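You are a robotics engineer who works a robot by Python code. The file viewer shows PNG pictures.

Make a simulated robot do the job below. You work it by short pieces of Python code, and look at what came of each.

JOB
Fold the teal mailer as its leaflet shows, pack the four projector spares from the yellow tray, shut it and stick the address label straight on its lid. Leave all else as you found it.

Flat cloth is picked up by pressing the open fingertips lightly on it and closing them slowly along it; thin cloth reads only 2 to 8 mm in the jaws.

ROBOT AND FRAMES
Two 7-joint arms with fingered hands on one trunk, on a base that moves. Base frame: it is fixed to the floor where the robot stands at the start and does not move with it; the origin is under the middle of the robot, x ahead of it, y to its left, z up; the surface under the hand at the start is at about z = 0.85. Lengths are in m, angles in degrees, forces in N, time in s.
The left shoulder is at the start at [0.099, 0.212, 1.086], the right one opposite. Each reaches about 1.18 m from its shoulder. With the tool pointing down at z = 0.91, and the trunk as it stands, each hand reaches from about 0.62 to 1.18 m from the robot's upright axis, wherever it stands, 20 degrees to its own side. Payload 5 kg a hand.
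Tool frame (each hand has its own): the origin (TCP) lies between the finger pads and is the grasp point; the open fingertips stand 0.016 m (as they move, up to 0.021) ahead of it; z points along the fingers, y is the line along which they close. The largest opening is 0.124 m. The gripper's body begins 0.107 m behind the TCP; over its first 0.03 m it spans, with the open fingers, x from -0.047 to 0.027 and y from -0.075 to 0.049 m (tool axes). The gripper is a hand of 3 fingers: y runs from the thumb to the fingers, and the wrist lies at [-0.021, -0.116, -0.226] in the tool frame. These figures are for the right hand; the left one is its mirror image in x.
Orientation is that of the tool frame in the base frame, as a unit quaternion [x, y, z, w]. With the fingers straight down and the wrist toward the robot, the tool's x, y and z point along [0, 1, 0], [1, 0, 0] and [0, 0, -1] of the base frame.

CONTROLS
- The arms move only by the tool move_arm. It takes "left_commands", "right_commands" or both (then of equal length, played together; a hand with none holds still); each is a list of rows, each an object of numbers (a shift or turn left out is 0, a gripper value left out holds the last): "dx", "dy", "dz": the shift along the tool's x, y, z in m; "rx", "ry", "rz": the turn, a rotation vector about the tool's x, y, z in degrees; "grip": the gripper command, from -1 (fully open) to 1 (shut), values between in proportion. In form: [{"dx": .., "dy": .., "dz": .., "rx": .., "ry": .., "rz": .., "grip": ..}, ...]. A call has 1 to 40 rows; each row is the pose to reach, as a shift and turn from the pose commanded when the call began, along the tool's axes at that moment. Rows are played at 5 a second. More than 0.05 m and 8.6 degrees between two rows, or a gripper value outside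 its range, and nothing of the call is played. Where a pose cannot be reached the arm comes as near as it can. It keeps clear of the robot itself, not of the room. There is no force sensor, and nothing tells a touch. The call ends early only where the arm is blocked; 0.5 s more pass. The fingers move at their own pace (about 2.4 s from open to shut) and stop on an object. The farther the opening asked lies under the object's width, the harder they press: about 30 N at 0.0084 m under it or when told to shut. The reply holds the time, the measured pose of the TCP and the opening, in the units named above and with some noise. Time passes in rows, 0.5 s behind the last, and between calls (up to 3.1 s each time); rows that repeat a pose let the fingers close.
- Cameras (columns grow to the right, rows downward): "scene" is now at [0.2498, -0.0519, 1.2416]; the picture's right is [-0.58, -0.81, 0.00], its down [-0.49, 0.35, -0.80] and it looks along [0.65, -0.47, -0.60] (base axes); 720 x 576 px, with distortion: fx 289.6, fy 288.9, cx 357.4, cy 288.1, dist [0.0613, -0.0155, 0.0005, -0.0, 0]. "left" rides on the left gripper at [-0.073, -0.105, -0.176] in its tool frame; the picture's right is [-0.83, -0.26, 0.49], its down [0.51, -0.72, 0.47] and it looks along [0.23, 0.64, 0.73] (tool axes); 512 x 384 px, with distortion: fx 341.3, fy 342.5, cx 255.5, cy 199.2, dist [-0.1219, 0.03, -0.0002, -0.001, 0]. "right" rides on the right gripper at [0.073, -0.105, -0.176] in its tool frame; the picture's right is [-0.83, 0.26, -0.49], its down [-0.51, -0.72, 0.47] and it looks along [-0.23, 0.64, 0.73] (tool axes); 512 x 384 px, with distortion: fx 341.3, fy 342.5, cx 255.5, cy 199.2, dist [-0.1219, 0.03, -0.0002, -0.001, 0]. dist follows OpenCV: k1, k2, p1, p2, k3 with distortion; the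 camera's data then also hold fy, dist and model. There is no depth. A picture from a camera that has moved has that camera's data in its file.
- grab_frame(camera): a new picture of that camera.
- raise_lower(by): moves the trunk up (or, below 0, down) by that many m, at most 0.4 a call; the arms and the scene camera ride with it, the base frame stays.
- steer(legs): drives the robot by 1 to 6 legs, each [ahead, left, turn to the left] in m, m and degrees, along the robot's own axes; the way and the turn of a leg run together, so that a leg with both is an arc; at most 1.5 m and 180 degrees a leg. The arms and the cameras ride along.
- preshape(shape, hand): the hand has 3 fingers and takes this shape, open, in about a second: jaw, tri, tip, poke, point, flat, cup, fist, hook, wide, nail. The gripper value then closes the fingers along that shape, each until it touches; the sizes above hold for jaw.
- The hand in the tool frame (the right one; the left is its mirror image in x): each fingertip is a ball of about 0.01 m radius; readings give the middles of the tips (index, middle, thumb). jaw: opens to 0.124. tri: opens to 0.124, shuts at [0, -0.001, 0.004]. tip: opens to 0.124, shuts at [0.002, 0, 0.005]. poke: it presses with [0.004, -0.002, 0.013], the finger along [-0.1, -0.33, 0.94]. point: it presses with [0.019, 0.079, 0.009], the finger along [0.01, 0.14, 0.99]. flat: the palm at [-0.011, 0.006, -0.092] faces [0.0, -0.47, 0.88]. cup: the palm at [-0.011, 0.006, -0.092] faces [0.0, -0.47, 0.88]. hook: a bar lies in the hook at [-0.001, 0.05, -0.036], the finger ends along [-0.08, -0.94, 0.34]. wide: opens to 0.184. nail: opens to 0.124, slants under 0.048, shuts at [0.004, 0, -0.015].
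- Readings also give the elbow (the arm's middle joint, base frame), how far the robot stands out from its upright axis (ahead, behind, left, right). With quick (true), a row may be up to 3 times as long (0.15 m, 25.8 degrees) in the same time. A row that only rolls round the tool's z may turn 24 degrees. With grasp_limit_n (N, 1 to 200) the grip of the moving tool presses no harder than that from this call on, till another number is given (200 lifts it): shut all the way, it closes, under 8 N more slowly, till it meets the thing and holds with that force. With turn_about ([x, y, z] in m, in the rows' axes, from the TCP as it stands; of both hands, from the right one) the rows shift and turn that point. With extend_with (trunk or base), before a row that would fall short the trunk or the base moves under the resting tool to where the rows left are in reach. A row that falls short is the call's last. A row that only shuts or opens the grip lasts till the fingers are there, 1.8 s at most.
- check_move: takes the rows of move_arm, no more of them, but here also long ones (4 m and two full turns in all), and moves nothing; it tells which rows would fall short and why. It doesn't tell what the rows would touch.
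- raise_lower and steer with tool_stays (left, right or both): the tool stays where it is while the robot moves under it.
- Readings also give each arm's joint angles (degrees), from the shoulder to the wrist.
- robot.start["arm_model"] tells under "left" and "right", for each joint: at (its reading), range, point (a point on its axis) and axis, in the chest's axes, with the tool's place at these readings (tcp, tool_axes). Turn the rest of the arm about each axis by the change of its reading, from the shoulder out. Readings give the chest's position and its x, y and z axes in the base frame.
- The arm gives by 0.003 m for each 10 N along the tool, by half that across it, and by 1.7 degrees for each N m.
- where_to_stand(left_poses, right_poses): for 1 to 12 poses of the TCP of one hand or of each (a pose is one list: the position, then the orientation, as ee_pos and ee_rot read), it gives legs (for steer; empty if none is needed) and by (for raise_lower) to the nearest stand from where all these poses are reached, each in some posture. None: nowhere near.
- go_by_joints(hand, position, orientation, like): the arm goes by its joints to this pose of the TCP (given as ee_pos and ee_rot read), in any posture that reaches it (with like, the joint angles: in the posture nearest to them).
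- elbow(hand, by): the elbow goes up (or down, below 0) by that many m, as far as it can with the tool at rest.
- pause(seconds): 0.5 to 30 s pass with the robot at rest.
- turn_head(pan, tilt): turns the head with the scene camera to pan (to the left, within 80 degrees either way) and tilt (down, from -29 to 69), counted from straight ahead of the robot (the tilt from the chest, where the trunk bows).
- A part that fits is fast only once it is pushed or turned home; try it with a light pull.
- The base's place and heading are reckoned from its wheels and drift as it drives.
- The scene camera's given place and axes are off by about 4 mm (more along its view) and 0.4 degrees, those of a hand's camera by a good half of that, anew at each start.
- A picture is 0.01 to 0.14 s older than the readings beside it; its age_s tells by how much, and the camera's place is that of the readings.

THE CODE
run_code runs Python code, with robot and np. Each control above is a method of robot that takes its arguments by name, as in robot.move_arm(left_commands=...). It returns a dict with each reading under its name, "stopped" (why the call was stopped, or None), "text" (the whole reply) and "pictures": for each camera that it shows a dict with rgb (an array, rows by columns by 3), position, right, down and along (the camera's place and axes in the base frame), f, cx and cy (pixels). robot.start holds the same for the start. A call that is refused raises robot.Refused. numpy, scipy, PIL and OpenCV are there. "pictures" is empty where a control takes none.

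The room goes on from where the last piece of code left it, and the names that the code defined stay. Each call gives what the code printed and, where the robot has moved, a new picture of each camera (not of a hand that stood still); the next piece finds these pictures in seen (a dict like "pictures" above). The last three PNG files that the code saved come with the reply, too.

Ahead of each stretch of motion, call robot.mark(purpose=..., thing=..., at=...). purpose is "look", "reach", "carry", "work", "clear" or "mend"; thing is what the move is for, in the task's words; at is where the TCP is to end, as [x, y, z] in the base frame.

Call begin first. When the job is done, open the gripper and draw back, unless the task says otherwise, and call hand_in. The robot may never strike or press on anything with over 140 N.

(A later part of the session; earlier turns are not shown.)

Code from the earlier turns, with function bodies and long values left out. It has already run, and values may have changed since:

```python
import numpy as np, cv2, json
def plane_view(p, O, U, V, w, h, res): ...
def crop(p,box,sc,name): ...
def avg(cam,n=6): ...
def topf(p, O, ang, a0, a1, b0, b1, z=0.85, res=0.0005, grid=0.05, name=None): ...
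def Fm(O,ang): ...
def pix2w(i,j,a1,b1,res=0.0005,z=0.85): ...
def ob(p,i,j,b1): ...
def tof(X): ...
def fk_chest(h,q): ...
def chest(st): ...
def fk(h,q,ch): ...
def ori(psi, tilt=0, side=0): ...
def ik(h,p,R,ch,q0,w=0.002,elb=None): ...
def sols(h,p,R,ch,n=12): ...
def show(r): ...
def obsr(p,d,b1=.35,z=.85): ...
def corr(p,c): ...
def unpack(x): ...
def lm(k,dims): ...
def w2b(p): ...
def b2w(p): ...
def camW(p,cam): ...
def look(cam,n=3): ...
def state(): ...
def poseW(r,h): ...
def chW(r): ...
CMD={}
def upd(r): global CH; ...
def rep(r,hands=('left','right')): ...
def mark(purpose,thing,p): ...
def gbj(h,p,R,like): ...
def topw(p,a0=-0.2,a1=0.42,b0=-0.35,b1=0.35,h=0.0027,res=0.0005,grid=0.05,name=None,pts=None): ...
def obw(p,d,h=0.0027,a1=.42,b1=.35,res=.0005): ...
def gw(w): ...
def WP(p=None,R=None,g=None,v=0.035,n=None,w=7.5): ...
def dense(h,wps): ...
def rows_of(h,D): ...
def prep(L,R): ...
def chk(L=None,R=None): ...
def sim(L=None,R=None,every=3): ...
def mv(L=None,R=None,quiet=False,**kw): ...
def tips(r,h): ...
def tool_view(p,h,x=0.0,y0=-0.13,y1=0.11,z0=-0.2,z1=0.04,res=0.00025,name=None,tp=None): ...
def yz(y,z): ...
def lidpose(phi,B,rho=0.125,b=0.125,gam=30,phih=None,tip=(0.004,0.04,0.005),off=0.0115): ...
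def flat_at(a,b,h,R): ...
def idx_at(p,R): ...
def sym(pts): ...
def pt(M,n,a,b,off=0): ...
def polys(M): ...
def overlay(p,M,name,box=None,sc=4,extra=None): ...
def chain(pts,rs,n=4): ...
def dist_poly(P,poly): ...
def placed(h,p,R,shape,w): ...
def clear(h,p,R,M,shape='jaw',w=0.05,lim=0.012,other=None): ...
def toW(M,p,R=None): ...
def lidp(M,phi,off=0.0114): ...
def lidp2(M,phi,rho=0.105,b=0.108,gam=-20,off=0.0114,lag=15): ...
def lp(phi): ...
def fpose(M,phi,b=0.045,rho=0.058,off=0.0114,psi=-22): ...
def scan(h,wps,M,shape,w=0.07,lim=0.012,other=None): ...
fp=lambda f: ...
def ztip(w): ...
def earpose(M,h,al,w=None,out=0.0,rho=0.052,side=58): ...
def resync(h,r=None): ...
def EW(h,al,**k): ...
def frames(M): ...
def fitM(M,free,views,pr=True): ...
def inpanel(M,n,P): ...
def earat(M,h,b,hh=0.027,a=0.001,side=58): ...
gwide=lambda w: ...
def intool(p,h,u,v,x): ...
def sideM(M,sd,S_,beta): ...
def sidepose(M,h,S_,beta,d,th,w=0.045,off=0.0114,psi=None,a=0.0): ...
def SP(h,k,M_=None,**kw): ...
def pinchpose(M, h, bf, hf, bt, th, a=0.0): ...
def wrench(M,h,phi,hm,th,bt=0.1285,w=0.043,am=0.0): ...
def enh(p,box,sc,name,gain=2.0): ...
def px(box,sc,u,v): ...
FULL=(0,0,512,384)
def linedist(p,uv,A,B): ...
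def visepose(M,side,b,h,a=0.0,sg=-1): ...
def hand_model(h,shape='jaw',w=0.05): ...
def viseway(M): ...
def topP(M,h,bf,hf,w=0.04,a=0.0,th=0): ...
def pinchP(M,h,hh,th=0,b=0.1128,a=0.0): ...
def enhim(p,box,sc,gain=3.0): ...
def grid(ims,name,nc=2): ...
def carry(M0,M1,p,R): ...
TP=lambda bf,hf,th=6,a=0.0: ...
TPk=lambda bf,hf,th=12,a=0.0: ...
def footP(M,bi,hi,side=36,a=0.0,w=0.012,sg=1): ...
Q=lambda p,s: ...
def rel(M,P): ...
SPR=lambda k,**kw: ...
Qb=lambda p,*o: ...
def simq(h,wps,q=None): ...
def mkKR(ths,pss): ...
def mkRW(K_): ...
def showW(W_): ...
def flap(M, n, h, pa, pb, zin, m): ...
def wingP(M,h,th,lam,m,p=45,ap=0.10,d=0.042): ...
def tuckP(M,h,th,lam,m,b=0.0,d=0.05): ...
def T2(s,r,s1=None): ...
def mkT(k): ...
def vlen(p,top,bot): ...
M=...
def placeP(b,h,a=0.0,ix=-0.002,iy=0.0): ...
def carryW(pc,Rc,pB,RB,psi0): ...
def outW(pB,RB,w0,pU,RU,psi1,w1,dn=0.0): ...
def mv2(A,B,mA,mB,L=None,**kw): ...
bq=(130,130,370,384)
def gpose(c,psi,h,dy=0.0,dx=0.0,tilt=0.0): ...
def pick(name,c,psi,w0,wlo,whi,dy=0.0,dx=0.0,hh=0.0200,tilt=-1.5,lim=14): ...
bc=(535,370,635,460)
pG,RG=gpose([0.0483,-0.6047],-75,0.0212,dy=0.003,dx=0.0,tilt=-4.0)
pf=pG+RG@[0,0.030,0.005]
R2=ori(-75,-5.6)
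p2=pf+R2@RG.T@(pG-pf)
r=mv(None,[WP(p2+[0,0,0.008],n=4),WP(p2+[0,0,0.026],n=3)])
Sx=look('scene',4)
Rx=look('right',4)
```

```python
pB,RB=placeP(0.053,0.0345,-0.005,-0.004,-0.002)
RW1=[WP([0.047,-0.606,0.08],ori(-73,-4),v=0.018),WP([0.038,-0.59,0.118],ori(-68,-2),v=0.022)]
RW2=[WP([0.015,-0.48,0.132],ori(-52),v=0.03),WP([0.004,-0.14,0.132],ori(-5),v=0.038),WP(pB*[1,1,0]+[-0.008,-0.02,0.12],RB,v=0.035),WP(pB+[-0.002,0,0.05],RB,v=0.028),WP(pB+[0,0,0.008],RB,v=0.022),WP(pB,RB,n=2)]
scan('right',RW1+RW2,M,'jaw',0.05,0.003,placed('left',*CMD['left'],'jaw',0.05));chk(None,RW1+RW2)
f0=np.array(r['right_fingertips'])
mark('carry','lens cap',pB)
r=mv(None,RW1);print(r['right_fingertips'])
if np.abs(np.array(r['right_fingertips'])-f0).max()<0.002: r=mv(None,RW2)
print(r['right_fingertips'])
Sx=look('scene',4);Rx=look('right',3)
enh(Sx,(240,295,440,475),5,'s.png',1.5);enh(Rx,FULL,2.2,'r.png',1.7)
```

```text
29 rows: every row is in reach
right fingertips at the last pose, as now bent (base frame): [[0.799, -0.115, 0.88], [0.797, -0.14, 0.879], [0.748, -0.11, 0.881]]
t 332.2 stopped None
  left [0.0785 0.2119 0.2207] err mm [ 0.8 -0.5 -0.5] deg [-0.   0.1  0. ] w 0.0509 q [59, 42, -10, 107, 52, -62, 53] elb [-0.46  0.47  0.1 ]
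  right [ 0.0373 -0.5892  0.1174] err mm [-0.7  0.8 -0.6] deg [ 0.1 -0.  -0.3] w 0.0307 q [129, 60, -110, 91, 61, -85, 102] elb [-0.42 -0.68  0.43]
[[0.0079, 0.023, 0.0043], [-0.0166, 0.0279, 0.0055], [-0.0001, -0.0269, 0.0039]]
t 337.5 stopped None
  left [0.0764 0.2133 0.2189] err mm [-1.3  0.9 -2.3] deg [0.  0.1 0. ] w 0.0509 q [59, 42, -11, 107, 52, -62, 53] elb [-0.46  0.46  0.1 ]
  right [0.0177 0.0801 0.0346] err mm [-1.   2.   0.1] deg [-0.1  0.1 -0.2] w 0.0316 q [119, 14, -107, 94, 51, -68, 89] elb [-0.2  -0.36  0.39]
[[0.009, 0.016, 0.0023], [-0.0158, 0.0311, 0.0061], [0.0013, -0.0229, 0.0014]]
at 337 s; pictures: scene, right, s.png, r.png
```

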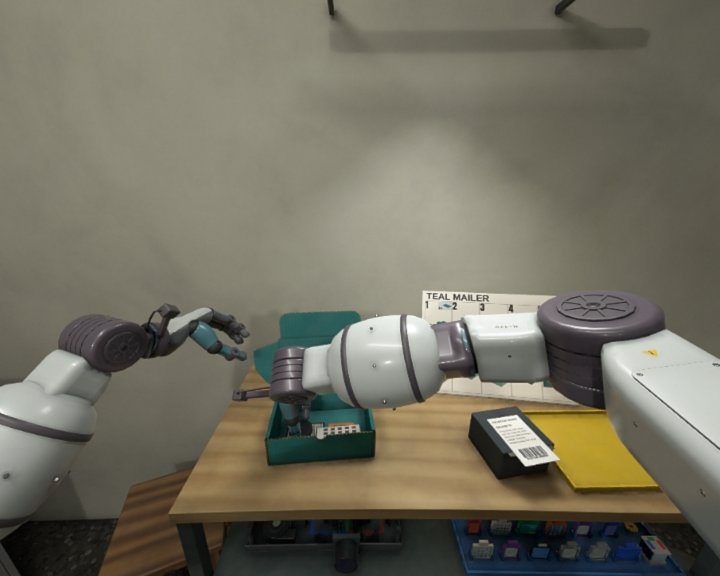

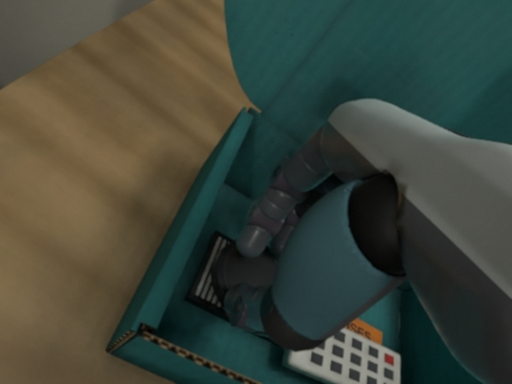

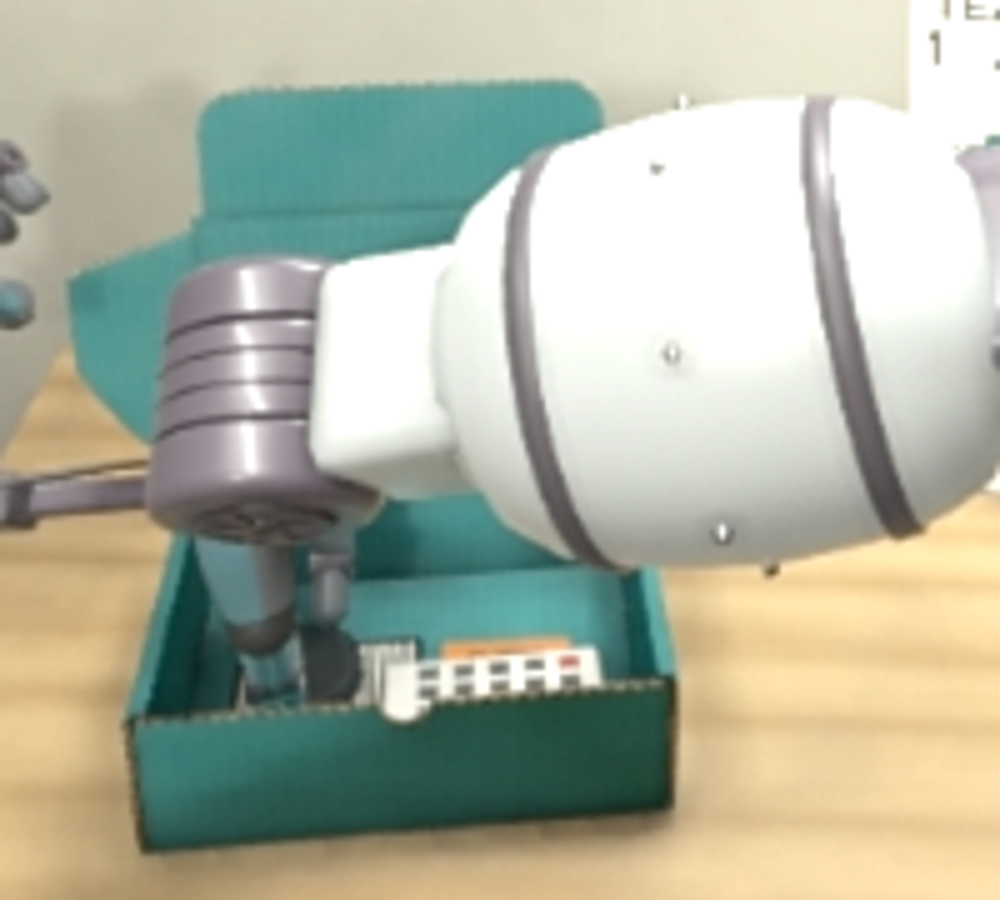

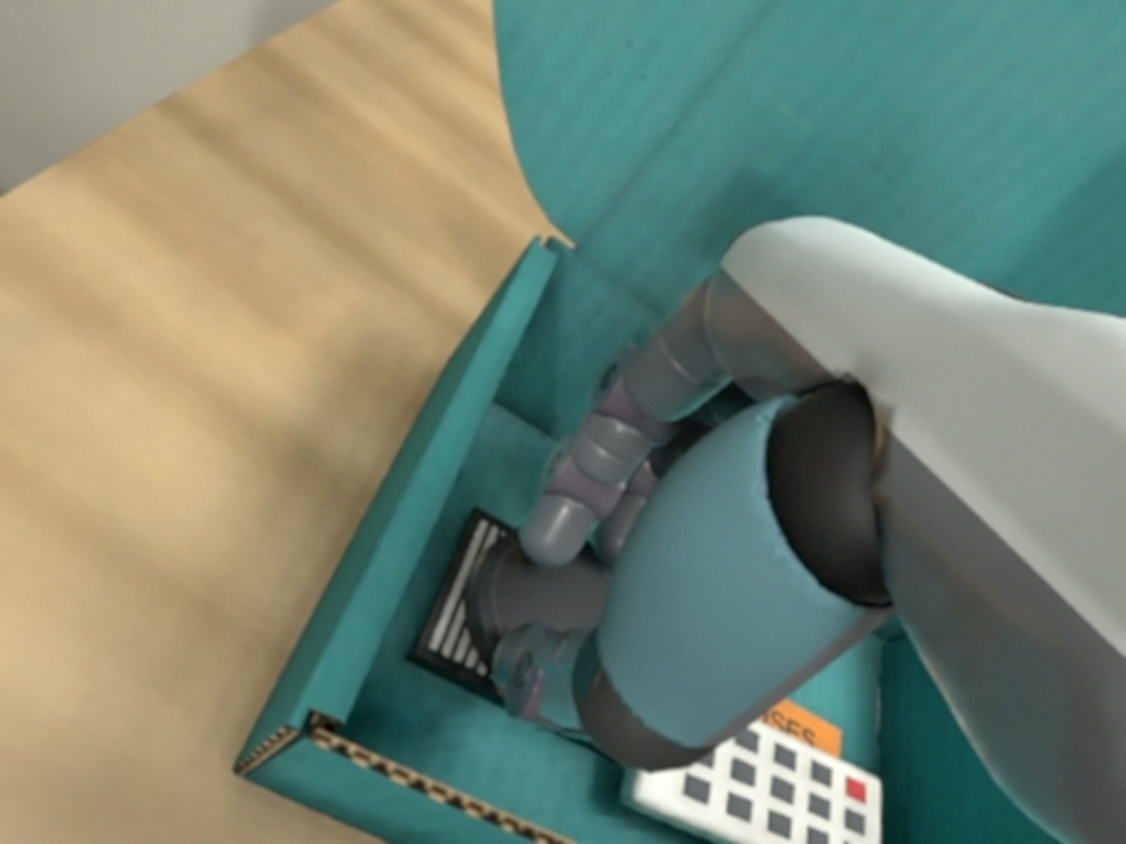

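```python
def wingP(M,h,th,lam,m,p=45,ap=0.105,d=0.039):
    sg=1 if h=='left' else -1;n='wL' if sg>0 else 'wR'
    return flap(dict(M,lid=lam,**{n:th}),n,h,0.1485+ap,sg*(0.1056+d),(-np.sin(np.radians(p)),-sg*np.cos(np.radians(p))),m)
l0=M['lid']
pT0,RT0=tuckP(M,'right',0,l0,22,b=0.0)
A=[WP(pB+[0,0,0.001],RB,g=gwide(0.05),n=3),WP(pB+[-0.001,0,0.014],n=1),WP(pB*[1,1,0]+[-0.005,0,0.10],v=0.035),
   WP(*Qb([-0.005,0.03,0.21],0,8),v=0.04),WP(*Qb([0.012,0.01,0.295],0,18),v=0.04),WP(pT0-RT0@[0,0,0.045],RT0,v=0.03)]
TK=[(0,l0,22),(10,l0+1,22),(25,l0+1,17),(45,l0+1,8),(65,l0+1,-3),(82,l0+1,-12),(95,l0+1,-19)]
B=[WP(pT0,RT0,v=0.02)]+[WP(*tuckP(M,'right',*k),v=0.012) for k in TK[1:]]
scan('right',A+B[:1],M,'jaw',0.05,0.006,placed('left',*CMD['left'],'jaw',0.05))
for k in TK: print(k,clear('right',*tuckP(M,'right',*k),dict(M,tuck=k[0],lid=k[1]),'jaw',0.003,0.004,placed('left',*CMD['left'],'jaw',0.05)))
WK=[(0,l0,18),(15,l0,16),(30,l0,9),(45,l0,1),(60,l0,-7),(78,l0+1,-17),(97,l0+4,-27),(97,18,-27),(97,34,-27),(97,49,-27)]
pw,Rw=wingP(M,'right',*WK[0])
C=[WP(*Qb([-0.03,-0.02,0.25],0,60)),WP(*Qb([-0.01,-0.16,0.26],0,35,25)),WP(pw-Rw@[0,0,0.055],Rw),WP(pw,Rw)]+[WP(*wingP(M,'right',*k)) for k in WK[1:]]
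n1=len(dense('right',A));n2=len(dense('right',A+B))
o=simq('right',A+B+C);print(n1,n2,len(o))
for i,(q,e,el) in enumerate(o):
    if i%4==0 or i==len(o)-1 or e>0.002: print('  ',i,q.round(0),round(e*1000,1),el.round(2))
chk(None,A+B+C)
```

```text
(0, -3.1, 22) [('index', 'tuck', -1), ('middle', 'tuck', -1), ('thumb', 'tuck', -1)]
(10, -2.1, 22) [('index', 'tuck', -1), ('middle', 'tuck', -1), ('thumb', 'tuck', -1)]
(25, -2.1, 17) [('index', 'tuck', 0), ('middle', 'tuck', 0), ('thumb', 'tuck', 0)]
(45, -2.1, 8) [('index', 'tuck', 0), ('middle', 'tuck', 0), ('thumb', 'tuck', 0)]
(65, -2.1, -3) [('index', 'tuck', 0), ('middle', 'tuck', 0), ('thumb', 'tuck', 0)]
(82, -2.1, -12) [('index', 'tuck', 0), ('middle', 'tuck', 0), ('thumb', 'tuck', 0)]
(95, -2.1, -19) [('index', 'tuck', -1), ('middle', 'tuck', -1), ('thumb', 'tuck', -1)]
15 29 63
   0 [ 119.   14. -107.   94.   51.  -67.   89.] 0.0 [-0.21 -0.36  0.39]
   4 [ 121.   15. -106.   96.   54.  -69.   88.] 0.0 [-0.21 -0.36  0.41]
   8 [ 130.   20. -102.  103.   55.  -73.   88.] 0.0 [-0.23 -0.41  0.49]
   12 [ 135.   22. -100.  103.   50.  -73.   86.] 0.0 [-0.25 -0.43  0.52]
   16 [ 133.   21. -101.   95.   50.  -68.   82.] 0.0 [-0.24 -0.41  0.51]
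   20 [ 130.   23. -104.  105.   26.  -73.   97.] 0.0 [-0.24 -0.43  0.48]
   24 [ 125.   23. -111.  112.   -4.  -85.  109.] 0.0 [-0.23 -0.43  0.44]
   28 [ 119.   19. -119.  109.  -28.  -96.  117.] 0.0 [-0.22 -0.4   0.38]
   32 [ 124.   31. -112.  125.   -8.  -89.  114.] 0.0 [-0.26 -0.49  0.43]
   36 [ 128.   51. -107.  124.   13.  -58.  119.] 0.0 [-0.36 -0.63  0.44]
   40 [ 131.   49. -114.  103.   45.  -22.  110.] 0.0 [-0.35 -0.62  0.46]
   44 [ 121.   45. -105.  107.   30.  -44.  128.] 0.0 [-0.32 -0.59  0.41]
   48 [ 122.   40. -102.  109.   39.  -67.  142.] 0.0 [-0.29 -0.55  0.42]
   52 [121.  34. -98. 108.  45. -82. 162.] 0.0 [-0.27 -0.51  0.41]
   56 [ 98.  32. -80. 115.  19. -97. 172.] 0.0 [-0.28 -0.5   0.26]
   60 [ 77.  32. -73. 119. -20. -92. 172.] 0.0 [-0.35 -0.5   0.12]
   62 [ 56.  27. -59. 114. -49. -76. 172.] 0.0 [-0.46 -0.46  0.01]
63 rows: every row is in reach
right fingertips at the last pose, as now bent (base frame): [[0.709, -0.28, 0.978], [0.716, -0.293, 0.952], [0.704, -0.241, 0.972]]
at 337 s; pictures: scene
```

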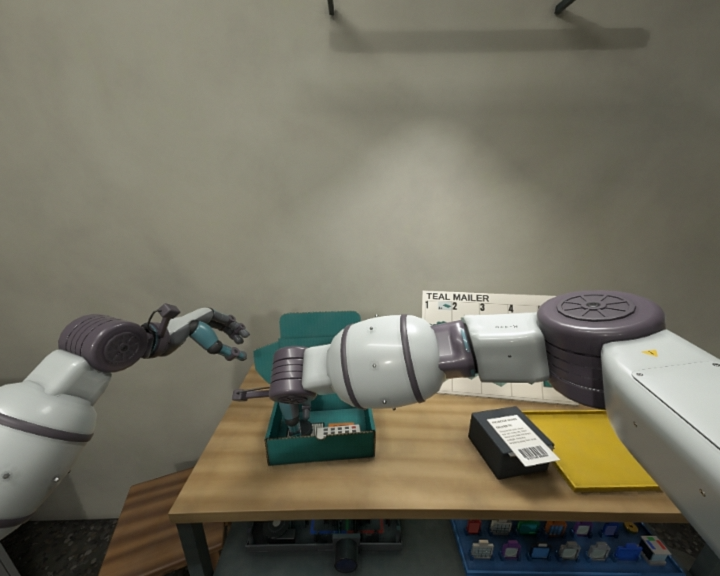

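```python
mark('reach',"lid's tuck flap",pT0)
r=mv(None,A)
r=robot.elbow(hand='right',by=-0.33);rep(r)
Sx=look('scene',6);Rx=look('right',4);Lx=look('left',4)
overlay(Sx,M,'s.png');overlay(Rx,M,'r.png',FULL,2.2);overlay(Lx,M,'l.png',FULL,2.2)
```

```text
t 341.4 stopped None
  left [0.0768 0.213  0.219 ] err mm [-0.9  0.7 -2.2] deg [0.  0.1 0. ] w 0.0509 q [59, 42, -10, 107, 52, -62, 54] elb [-0.46  0.46  0.1 ]
  right [0.1007 0.0289 0.3156] err mm [ 0.2 -0.  -0.4] deg [-0.1  0.2 -0.1] w 0.0505 q [136, 21, -100, 96, 53, -70, 81] elb [-0.25 -0.41  0.52]
t 344.0 stopped None
  left [0.0779 0.2135 0.2195] err mm [ 0.2  1.1 -1.7] deg [0.  0.1 0. ] w 0.0509 q [59, 42, -10, 107, 52, -62, 53] elb [-0.46  0.47  0.1 ]
  right [0.1008 0.0284 0.3159] err mm [ 0.4 -0.5 -0.1] deg [ 0.2  0.  -0. ] w 0.0504 q [91, 4, -40, 96, 12, -97, 39] elb [-0.24 -0.29  0.2 ]
s.png box (227, 284, 412, 489) sc 5.366
r.png box (0, 0, 512, 384) sc 2.2
l.png box (0, 0, 512, 384) sc 2.2
at 344 s; pictures: scene, right, s.png, r.png, l.png
```

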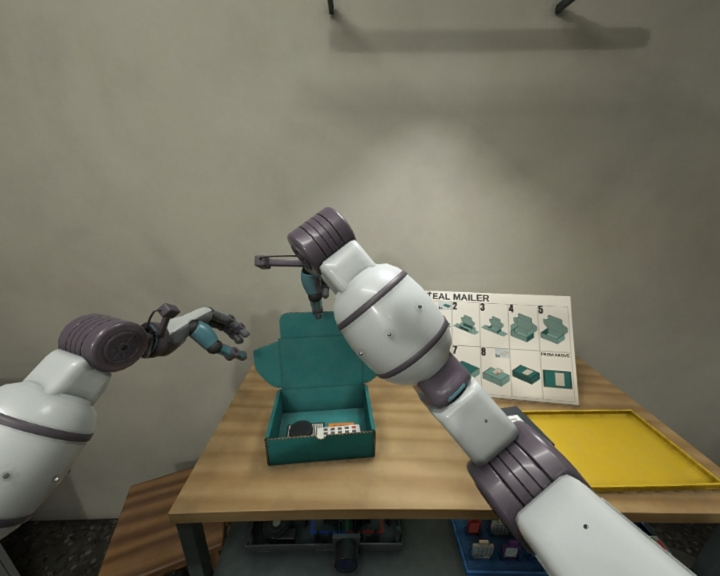

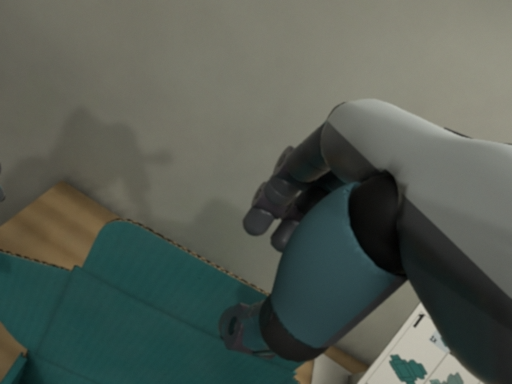

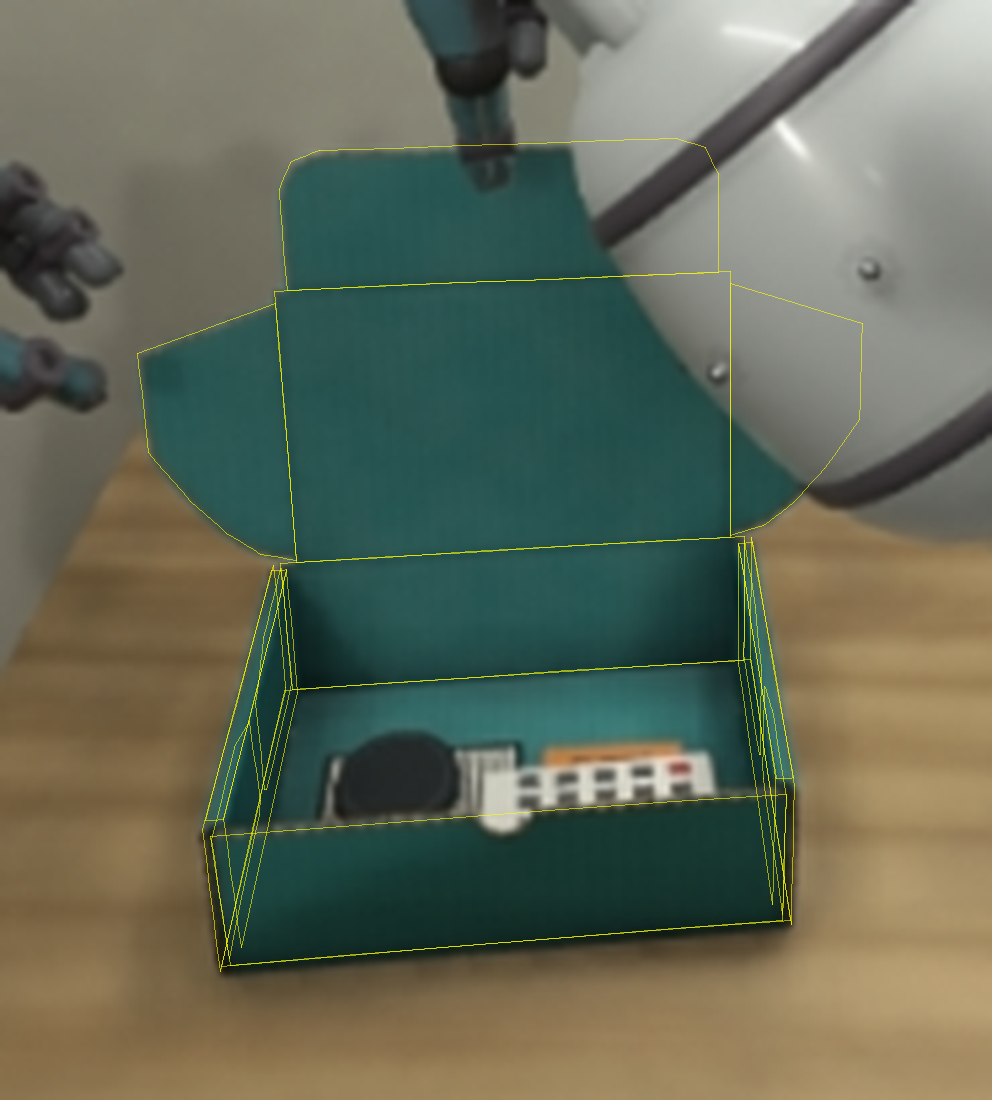

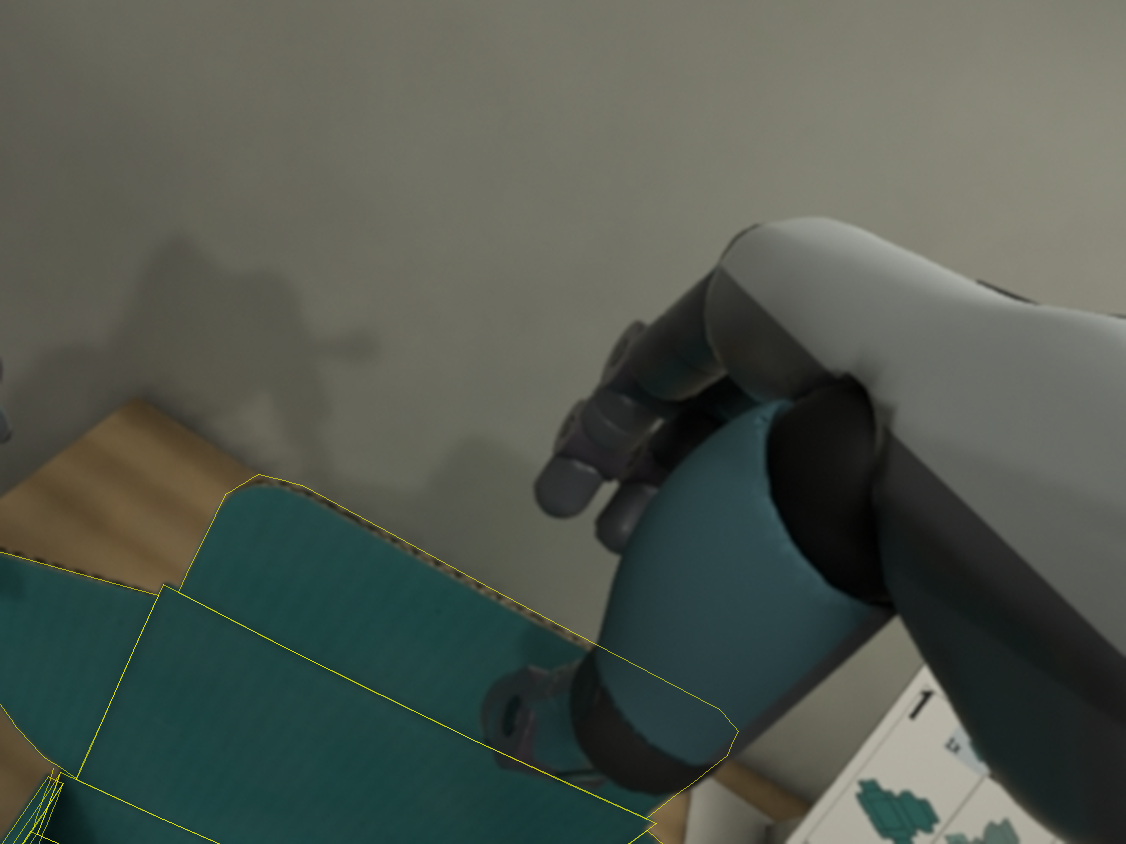

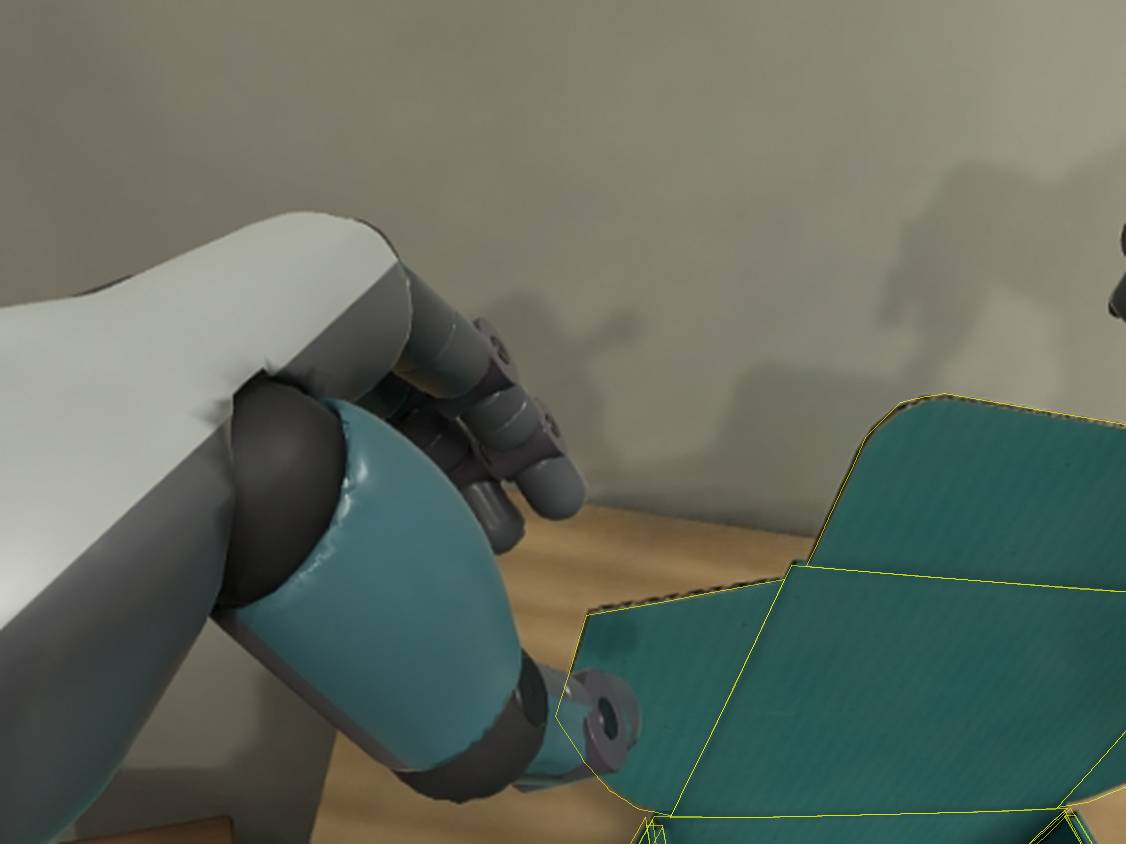

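```python
B=[WP(pT0,RT0,g=gwide(0.022),v=0.015),WP(g=1.0,n=1),WP(n=1)]
B2=[WP(*tuckP(M,'right',*k),v=0.012) for k in TK[1:]]
o=simq('right',B+B2+C);print(len(dense('right',B+B2)),len(o))
for i,(q,e,el) in enumerate(o):
    if i%4==0 or i==len(o)-1 or e>0.002: print('  ',i,q.round(0),round(e*1000,1),el.round(2))
chk(None,B+B2)
```

```text
16 50
   0 [ 90.   5. -40.  95.  11. -96.  39.] 0.0 [-0.24 -0.29  0.19]
   4 [ 88.   5. -41.  94.  10. -93.  39.] 0.0 [-0.25 -0.29  0.18]
   8 [ 79.  11. -47. 108.  -7. -81.  47.] 0.0 [-0.29 -0.34  0.12]
   12 [ 70.  15. -53. 113. -33. -67.  59.] 0.0 [-0.35 -0.37  0.06]
   16 [ 65.  18. -56. 114. -48. -62.  69.] 0.0 [-0.38 -0.4   0.04]
   20 [ 67.  24. -46. 126. -16. -72.  61.] 0.0 [-0.38 -0.45  0.06]
   24 [ 68.  32. -30. 120.  22. -69.  63.] 0.0 [-0.39 -0.51  0.09]
   28 [ 70.  28. -27. 102.  44. -63.  57.] 0.0 [-0.37 -0.49  0.1 ]
   32 [ 67.  21. -28. 108.  19. -76.  77.] 0.0 [-0.37 -0.43  0.06]
   36 [ 69.  14. -29. 109.   7. -96.  93.] 0.0 [-0.35 -0.37  0.06]
   40 [  68.    5.  -29.  109.   -7. -107.  113.] 0.0 [-0.35 -0.3   0.04]
   44 [ 56.   8. -34. 117. -21. -92. 127.] 0.0 [-0.42 -0.32 -0.01]
   48 [ 45.  15. -41. 117. -44. -68. 150.] 0.0 [-0.52 -0.38 -0.05]
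   49 [ 42.  16. -42. 114. -55. -62. 160.] 0.0 [-0.54 -0.39 -0.05]
16 rows: every row is in reach
right fingertips at the last pose, as now bent (base frame): [[0.809, -0.174, 1.101], [0.802, -0.198, 1.101], [0.785, -0.177, 1.033]]
at 344 s; pictures: scene
```

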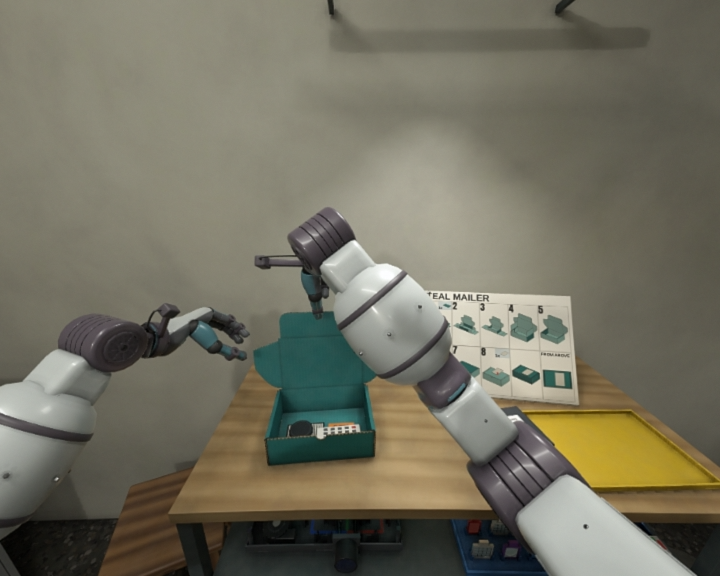

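```python
mark('reach',"lid's tuck flap",pT0)
r=mv(None,B,grasp_limit_n=18)
print(r['right_fingertips'])
if r['right_width']<0.009:
    mark('work',"lid's tuck flap",B2[-1]['p'])
    r=mv(None,B2);print(r['right_fingertips'])
M1=dict(M,tuck=95,lid=l0+1)
Sx=look('scene',4);Rx=look('right',3);Lx=look('left',3)
overlay(Sx,M1,'s.png');overlay(Rx,M1,'r.png',FULL,2.2);overlay(Lx,M1,'l.png',FULL,2.2)
```

```text
t 347.3 stopped None
  left [0.0781 0.2136 0.2192] err mm [ 0.4  1.3 -2. ] deg [0.  0.1 0. ] w 0.0509 q [59, 42, -10, 107, 52, -62, 53] elb [-0.46  0.47  0.1 ]
  right [0.1146 0.0308 0.2739] err mm [0.5 0.9 0.8] deg [ 0. -0. -0.] w 0.0001 q [91, 8, -47, 94, 15, -92, 45] elb [-0.24 -0.32  0.2 ]
[[0.0083, 0.0063, 0.005], [-0.0158, 0.0068, 0.0053], [-0.0003, -0.0123, 0.003]]
t 350.0 stopped None
  left [0.0774 0.2135 0.2199] err mm [-0.3  1.2 -1.3] deg [0.  0.1 0. ] w 0.0509 q [59, 42, -10, 107, 52, -62, 53] elb [-0.46  0.47  0.1 ]
  right [0.0527 0.027  0.2241] err mm [-2.4  1.4  5.1] deg [ 0.3 -0.7  0.2] w 0.0001 q [70, 20, -63, 109, -55, -63, 80] elb [-0.36 -0.41  0.06]
[[0.0071, 0.0073, 0.0052], [-0.015, 0.0071, 0.0042], [-0.0003, -0.0123, 0.003]]
s.png box (227, 309, 412, 489) sc 6.111
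r.png box (0, 0, 512, 384) sc 2.2
l.png box (0, 0, 512, 384) sc 2.2
at 350 s; pictures: scene, right, s.png, r.png, l.png
```

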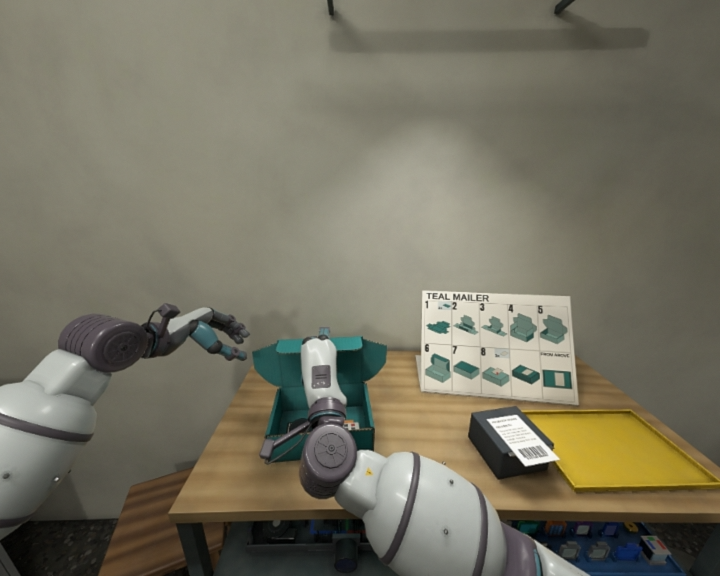

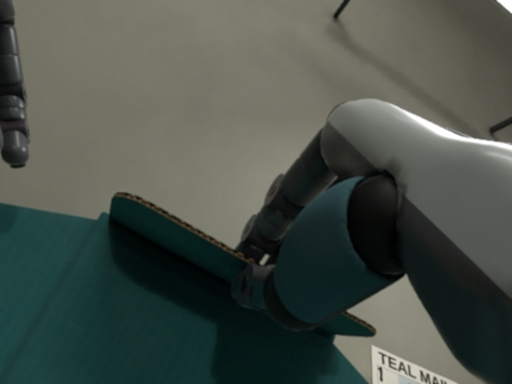

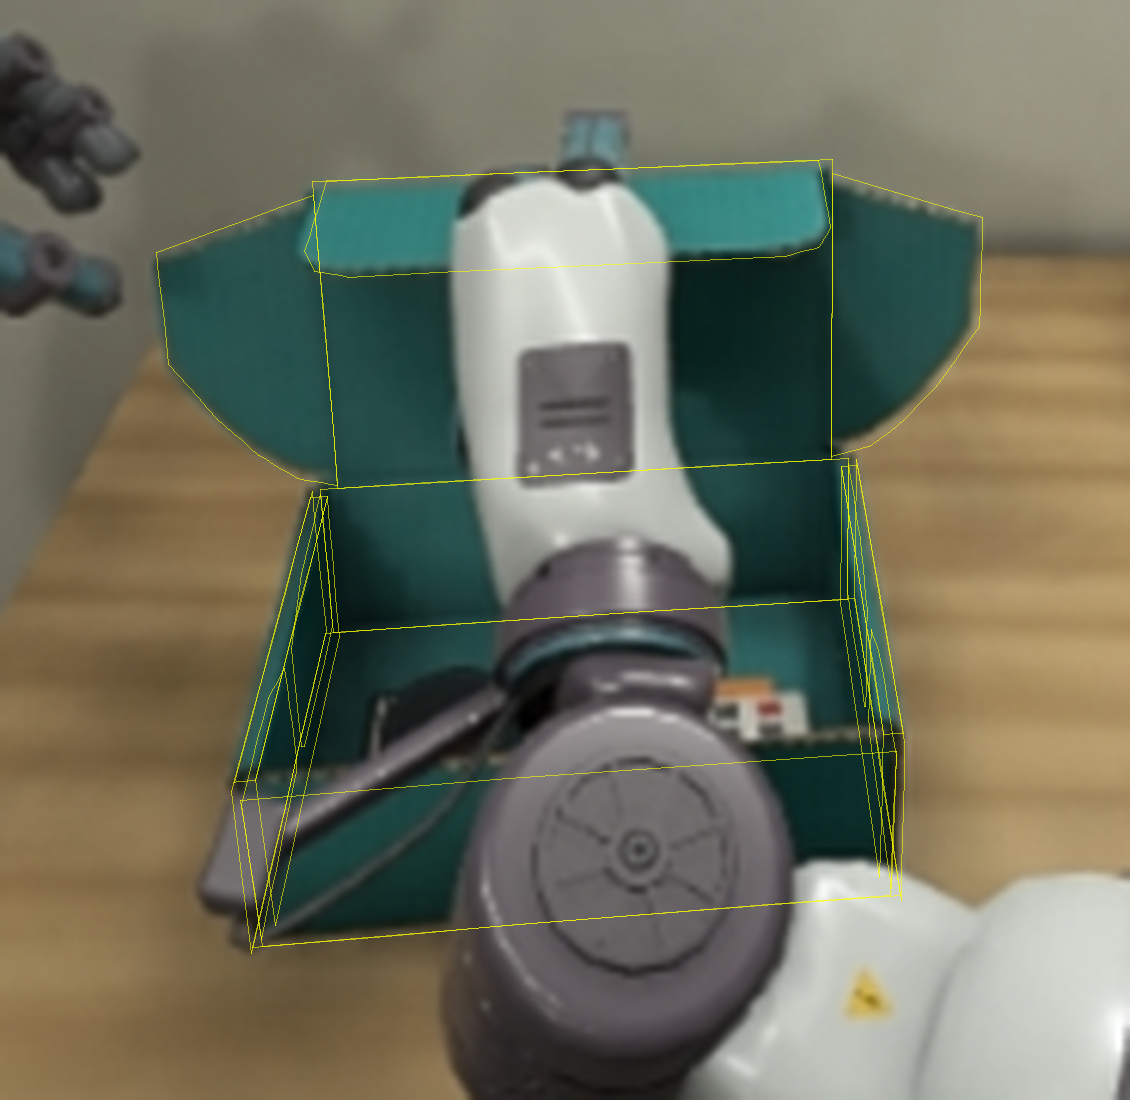

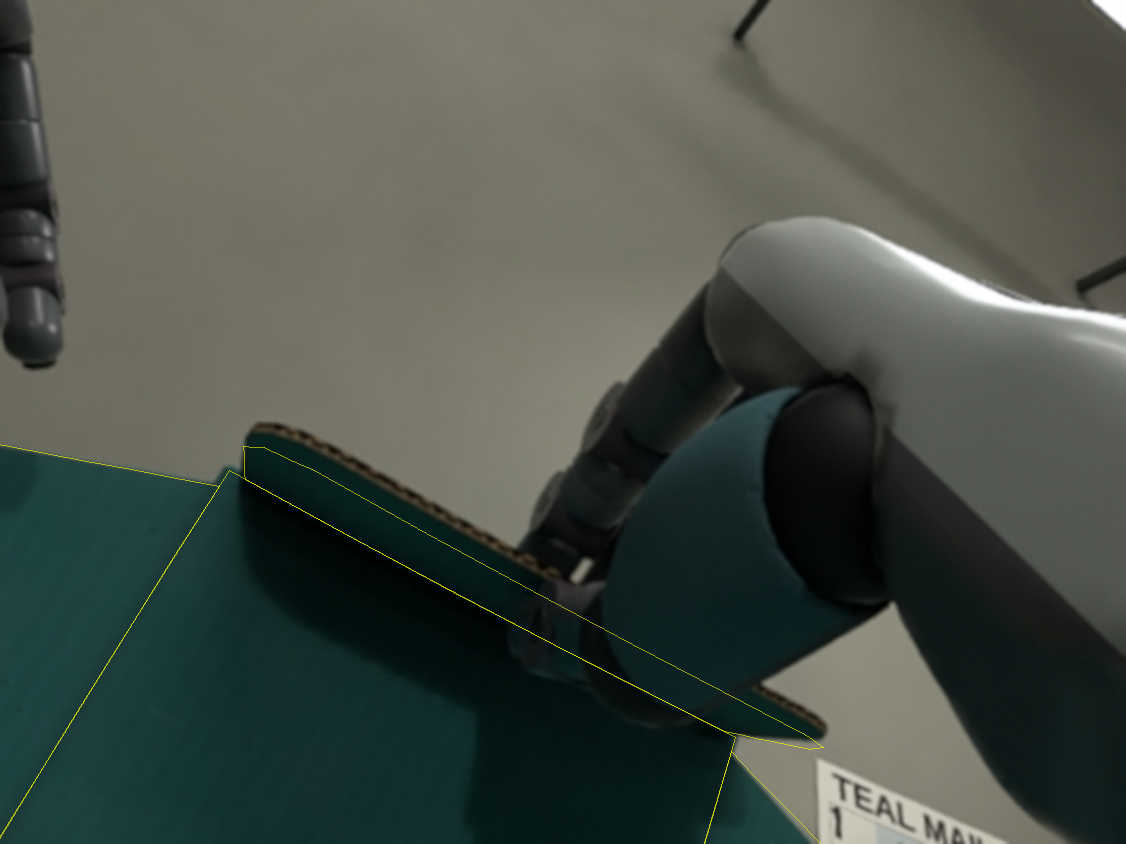

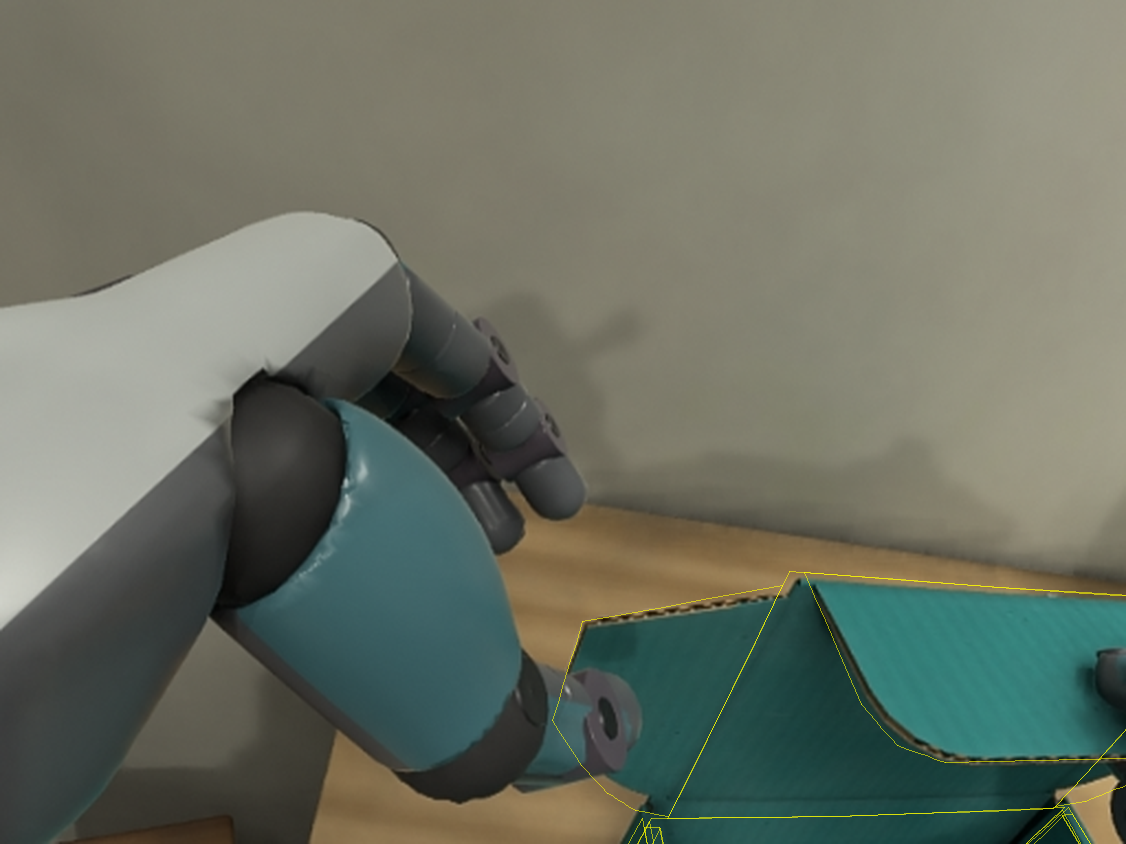

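```python
M2=dict(M,tuck=60)
pt1,Rt1=tuckP(M,'right',66,l0+1,-3)
pw,Rw=wingP(M,'right',*WK[0]);pl,Rl=wingP(M,'left',*WK[0])
RW=[WP(*tuckP(M,'right',82,l0+1,-12),n=1),WP(pt1,Rt1,n=2),WP(g=gwide(0.035),n=2),WP(pt1-Rt1@[0,0,0.048],g=gwide(0.046),v=0.03)]
RW2=[WP(*Qb([-0.005,-0.10,0.268],0,42,16),v=0.04),WP(*Qb([0.03,-0.18,0.245],0,26,36),v=0.04),WP(pw-Rw@[0,0,0.055],Rw)]
LW=[WP(n=10),WP(pl-Rl@[0,0,0.055],Rl,g=gwide(0.046),n=3)]
scan('right',RW+RW2,M2,'jaw',0.046,0.008);chk(LW,RW+RW2)
print(rel(M,pw-Rw@[0,0,0.055]))
```

```text
right 0 [('index', 'tuck', 0), ('middle', 'tuck', 0)]
right 1 [('index', 'tuck', 7), ('middle', 'tuck', 7)]
17 rows: every row is in reach
left fingertips at the last pose, as now bent (base frame): [[0.908, -0.024, 1.08], [0.912, -0.007, 1.064], [0.84, -0.015, 1.065]]
right fingertips at the last pose, as now bent (base frame): [[0.792, -0.363, 1.076], [0.786, -0.379, 1.061], [0.773, -0.361, 1.069]]
[ 0.0682 -0.1832  0.2233]
at 350 s; pictures: scene
```

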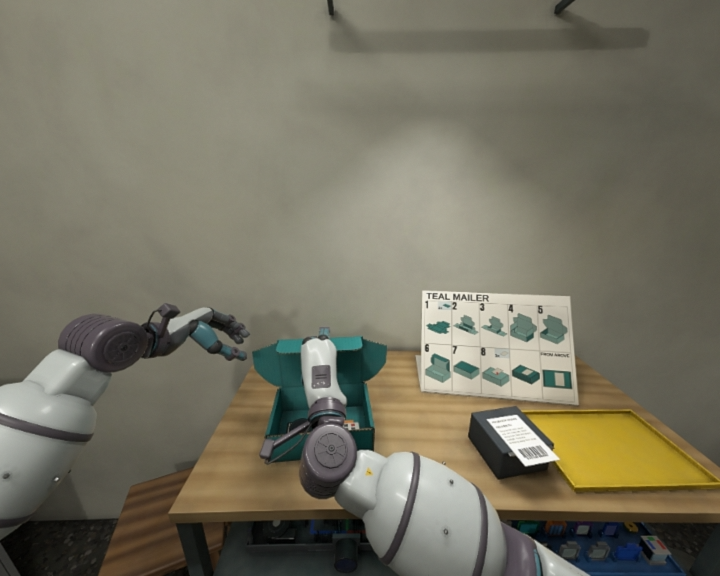

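```python
mark('reach',"lid's right wing",pw)
r=mv(None,RW+RW2)
Sx=look('scene',6);Rx=look('right',4);Lx=look('left',4)
bS3,sS3=overlay(Sx,M2,'s.png');overlay(Rx,M2,'r.png',FULL,2.2);overlay(Lx,M2,'l.png',FULL,2.2)
```

```text
t 355.9 stopped None
  left [0.078  0.2136 0.2191] err mm [ 0.3  1.3 -2.1] deg [0.  0.1 0. ] w 0.0509 q [58, 42, -10, 107, 52, -62, 53] elb [-0.46  0.46  0.11]
  right [ 0.1082 -0.1554  0.2229] err mm [ 1.   0.9 -0.4] deg [-0.   0.1 -0. ] w 0.0438 q [73, 34, -31, 103, 48, -61, 60] elb [-0.37 -0.53  0.13]
s.png box (227, 307, 412, 489) sc 6.044
r.png box (0, 0, 512, 384) sc 2.2
l.png box (0, 0, 512, 384) sc 2.2
at 356 s; pictures: scene, right, s.png, r.png, l.png
```

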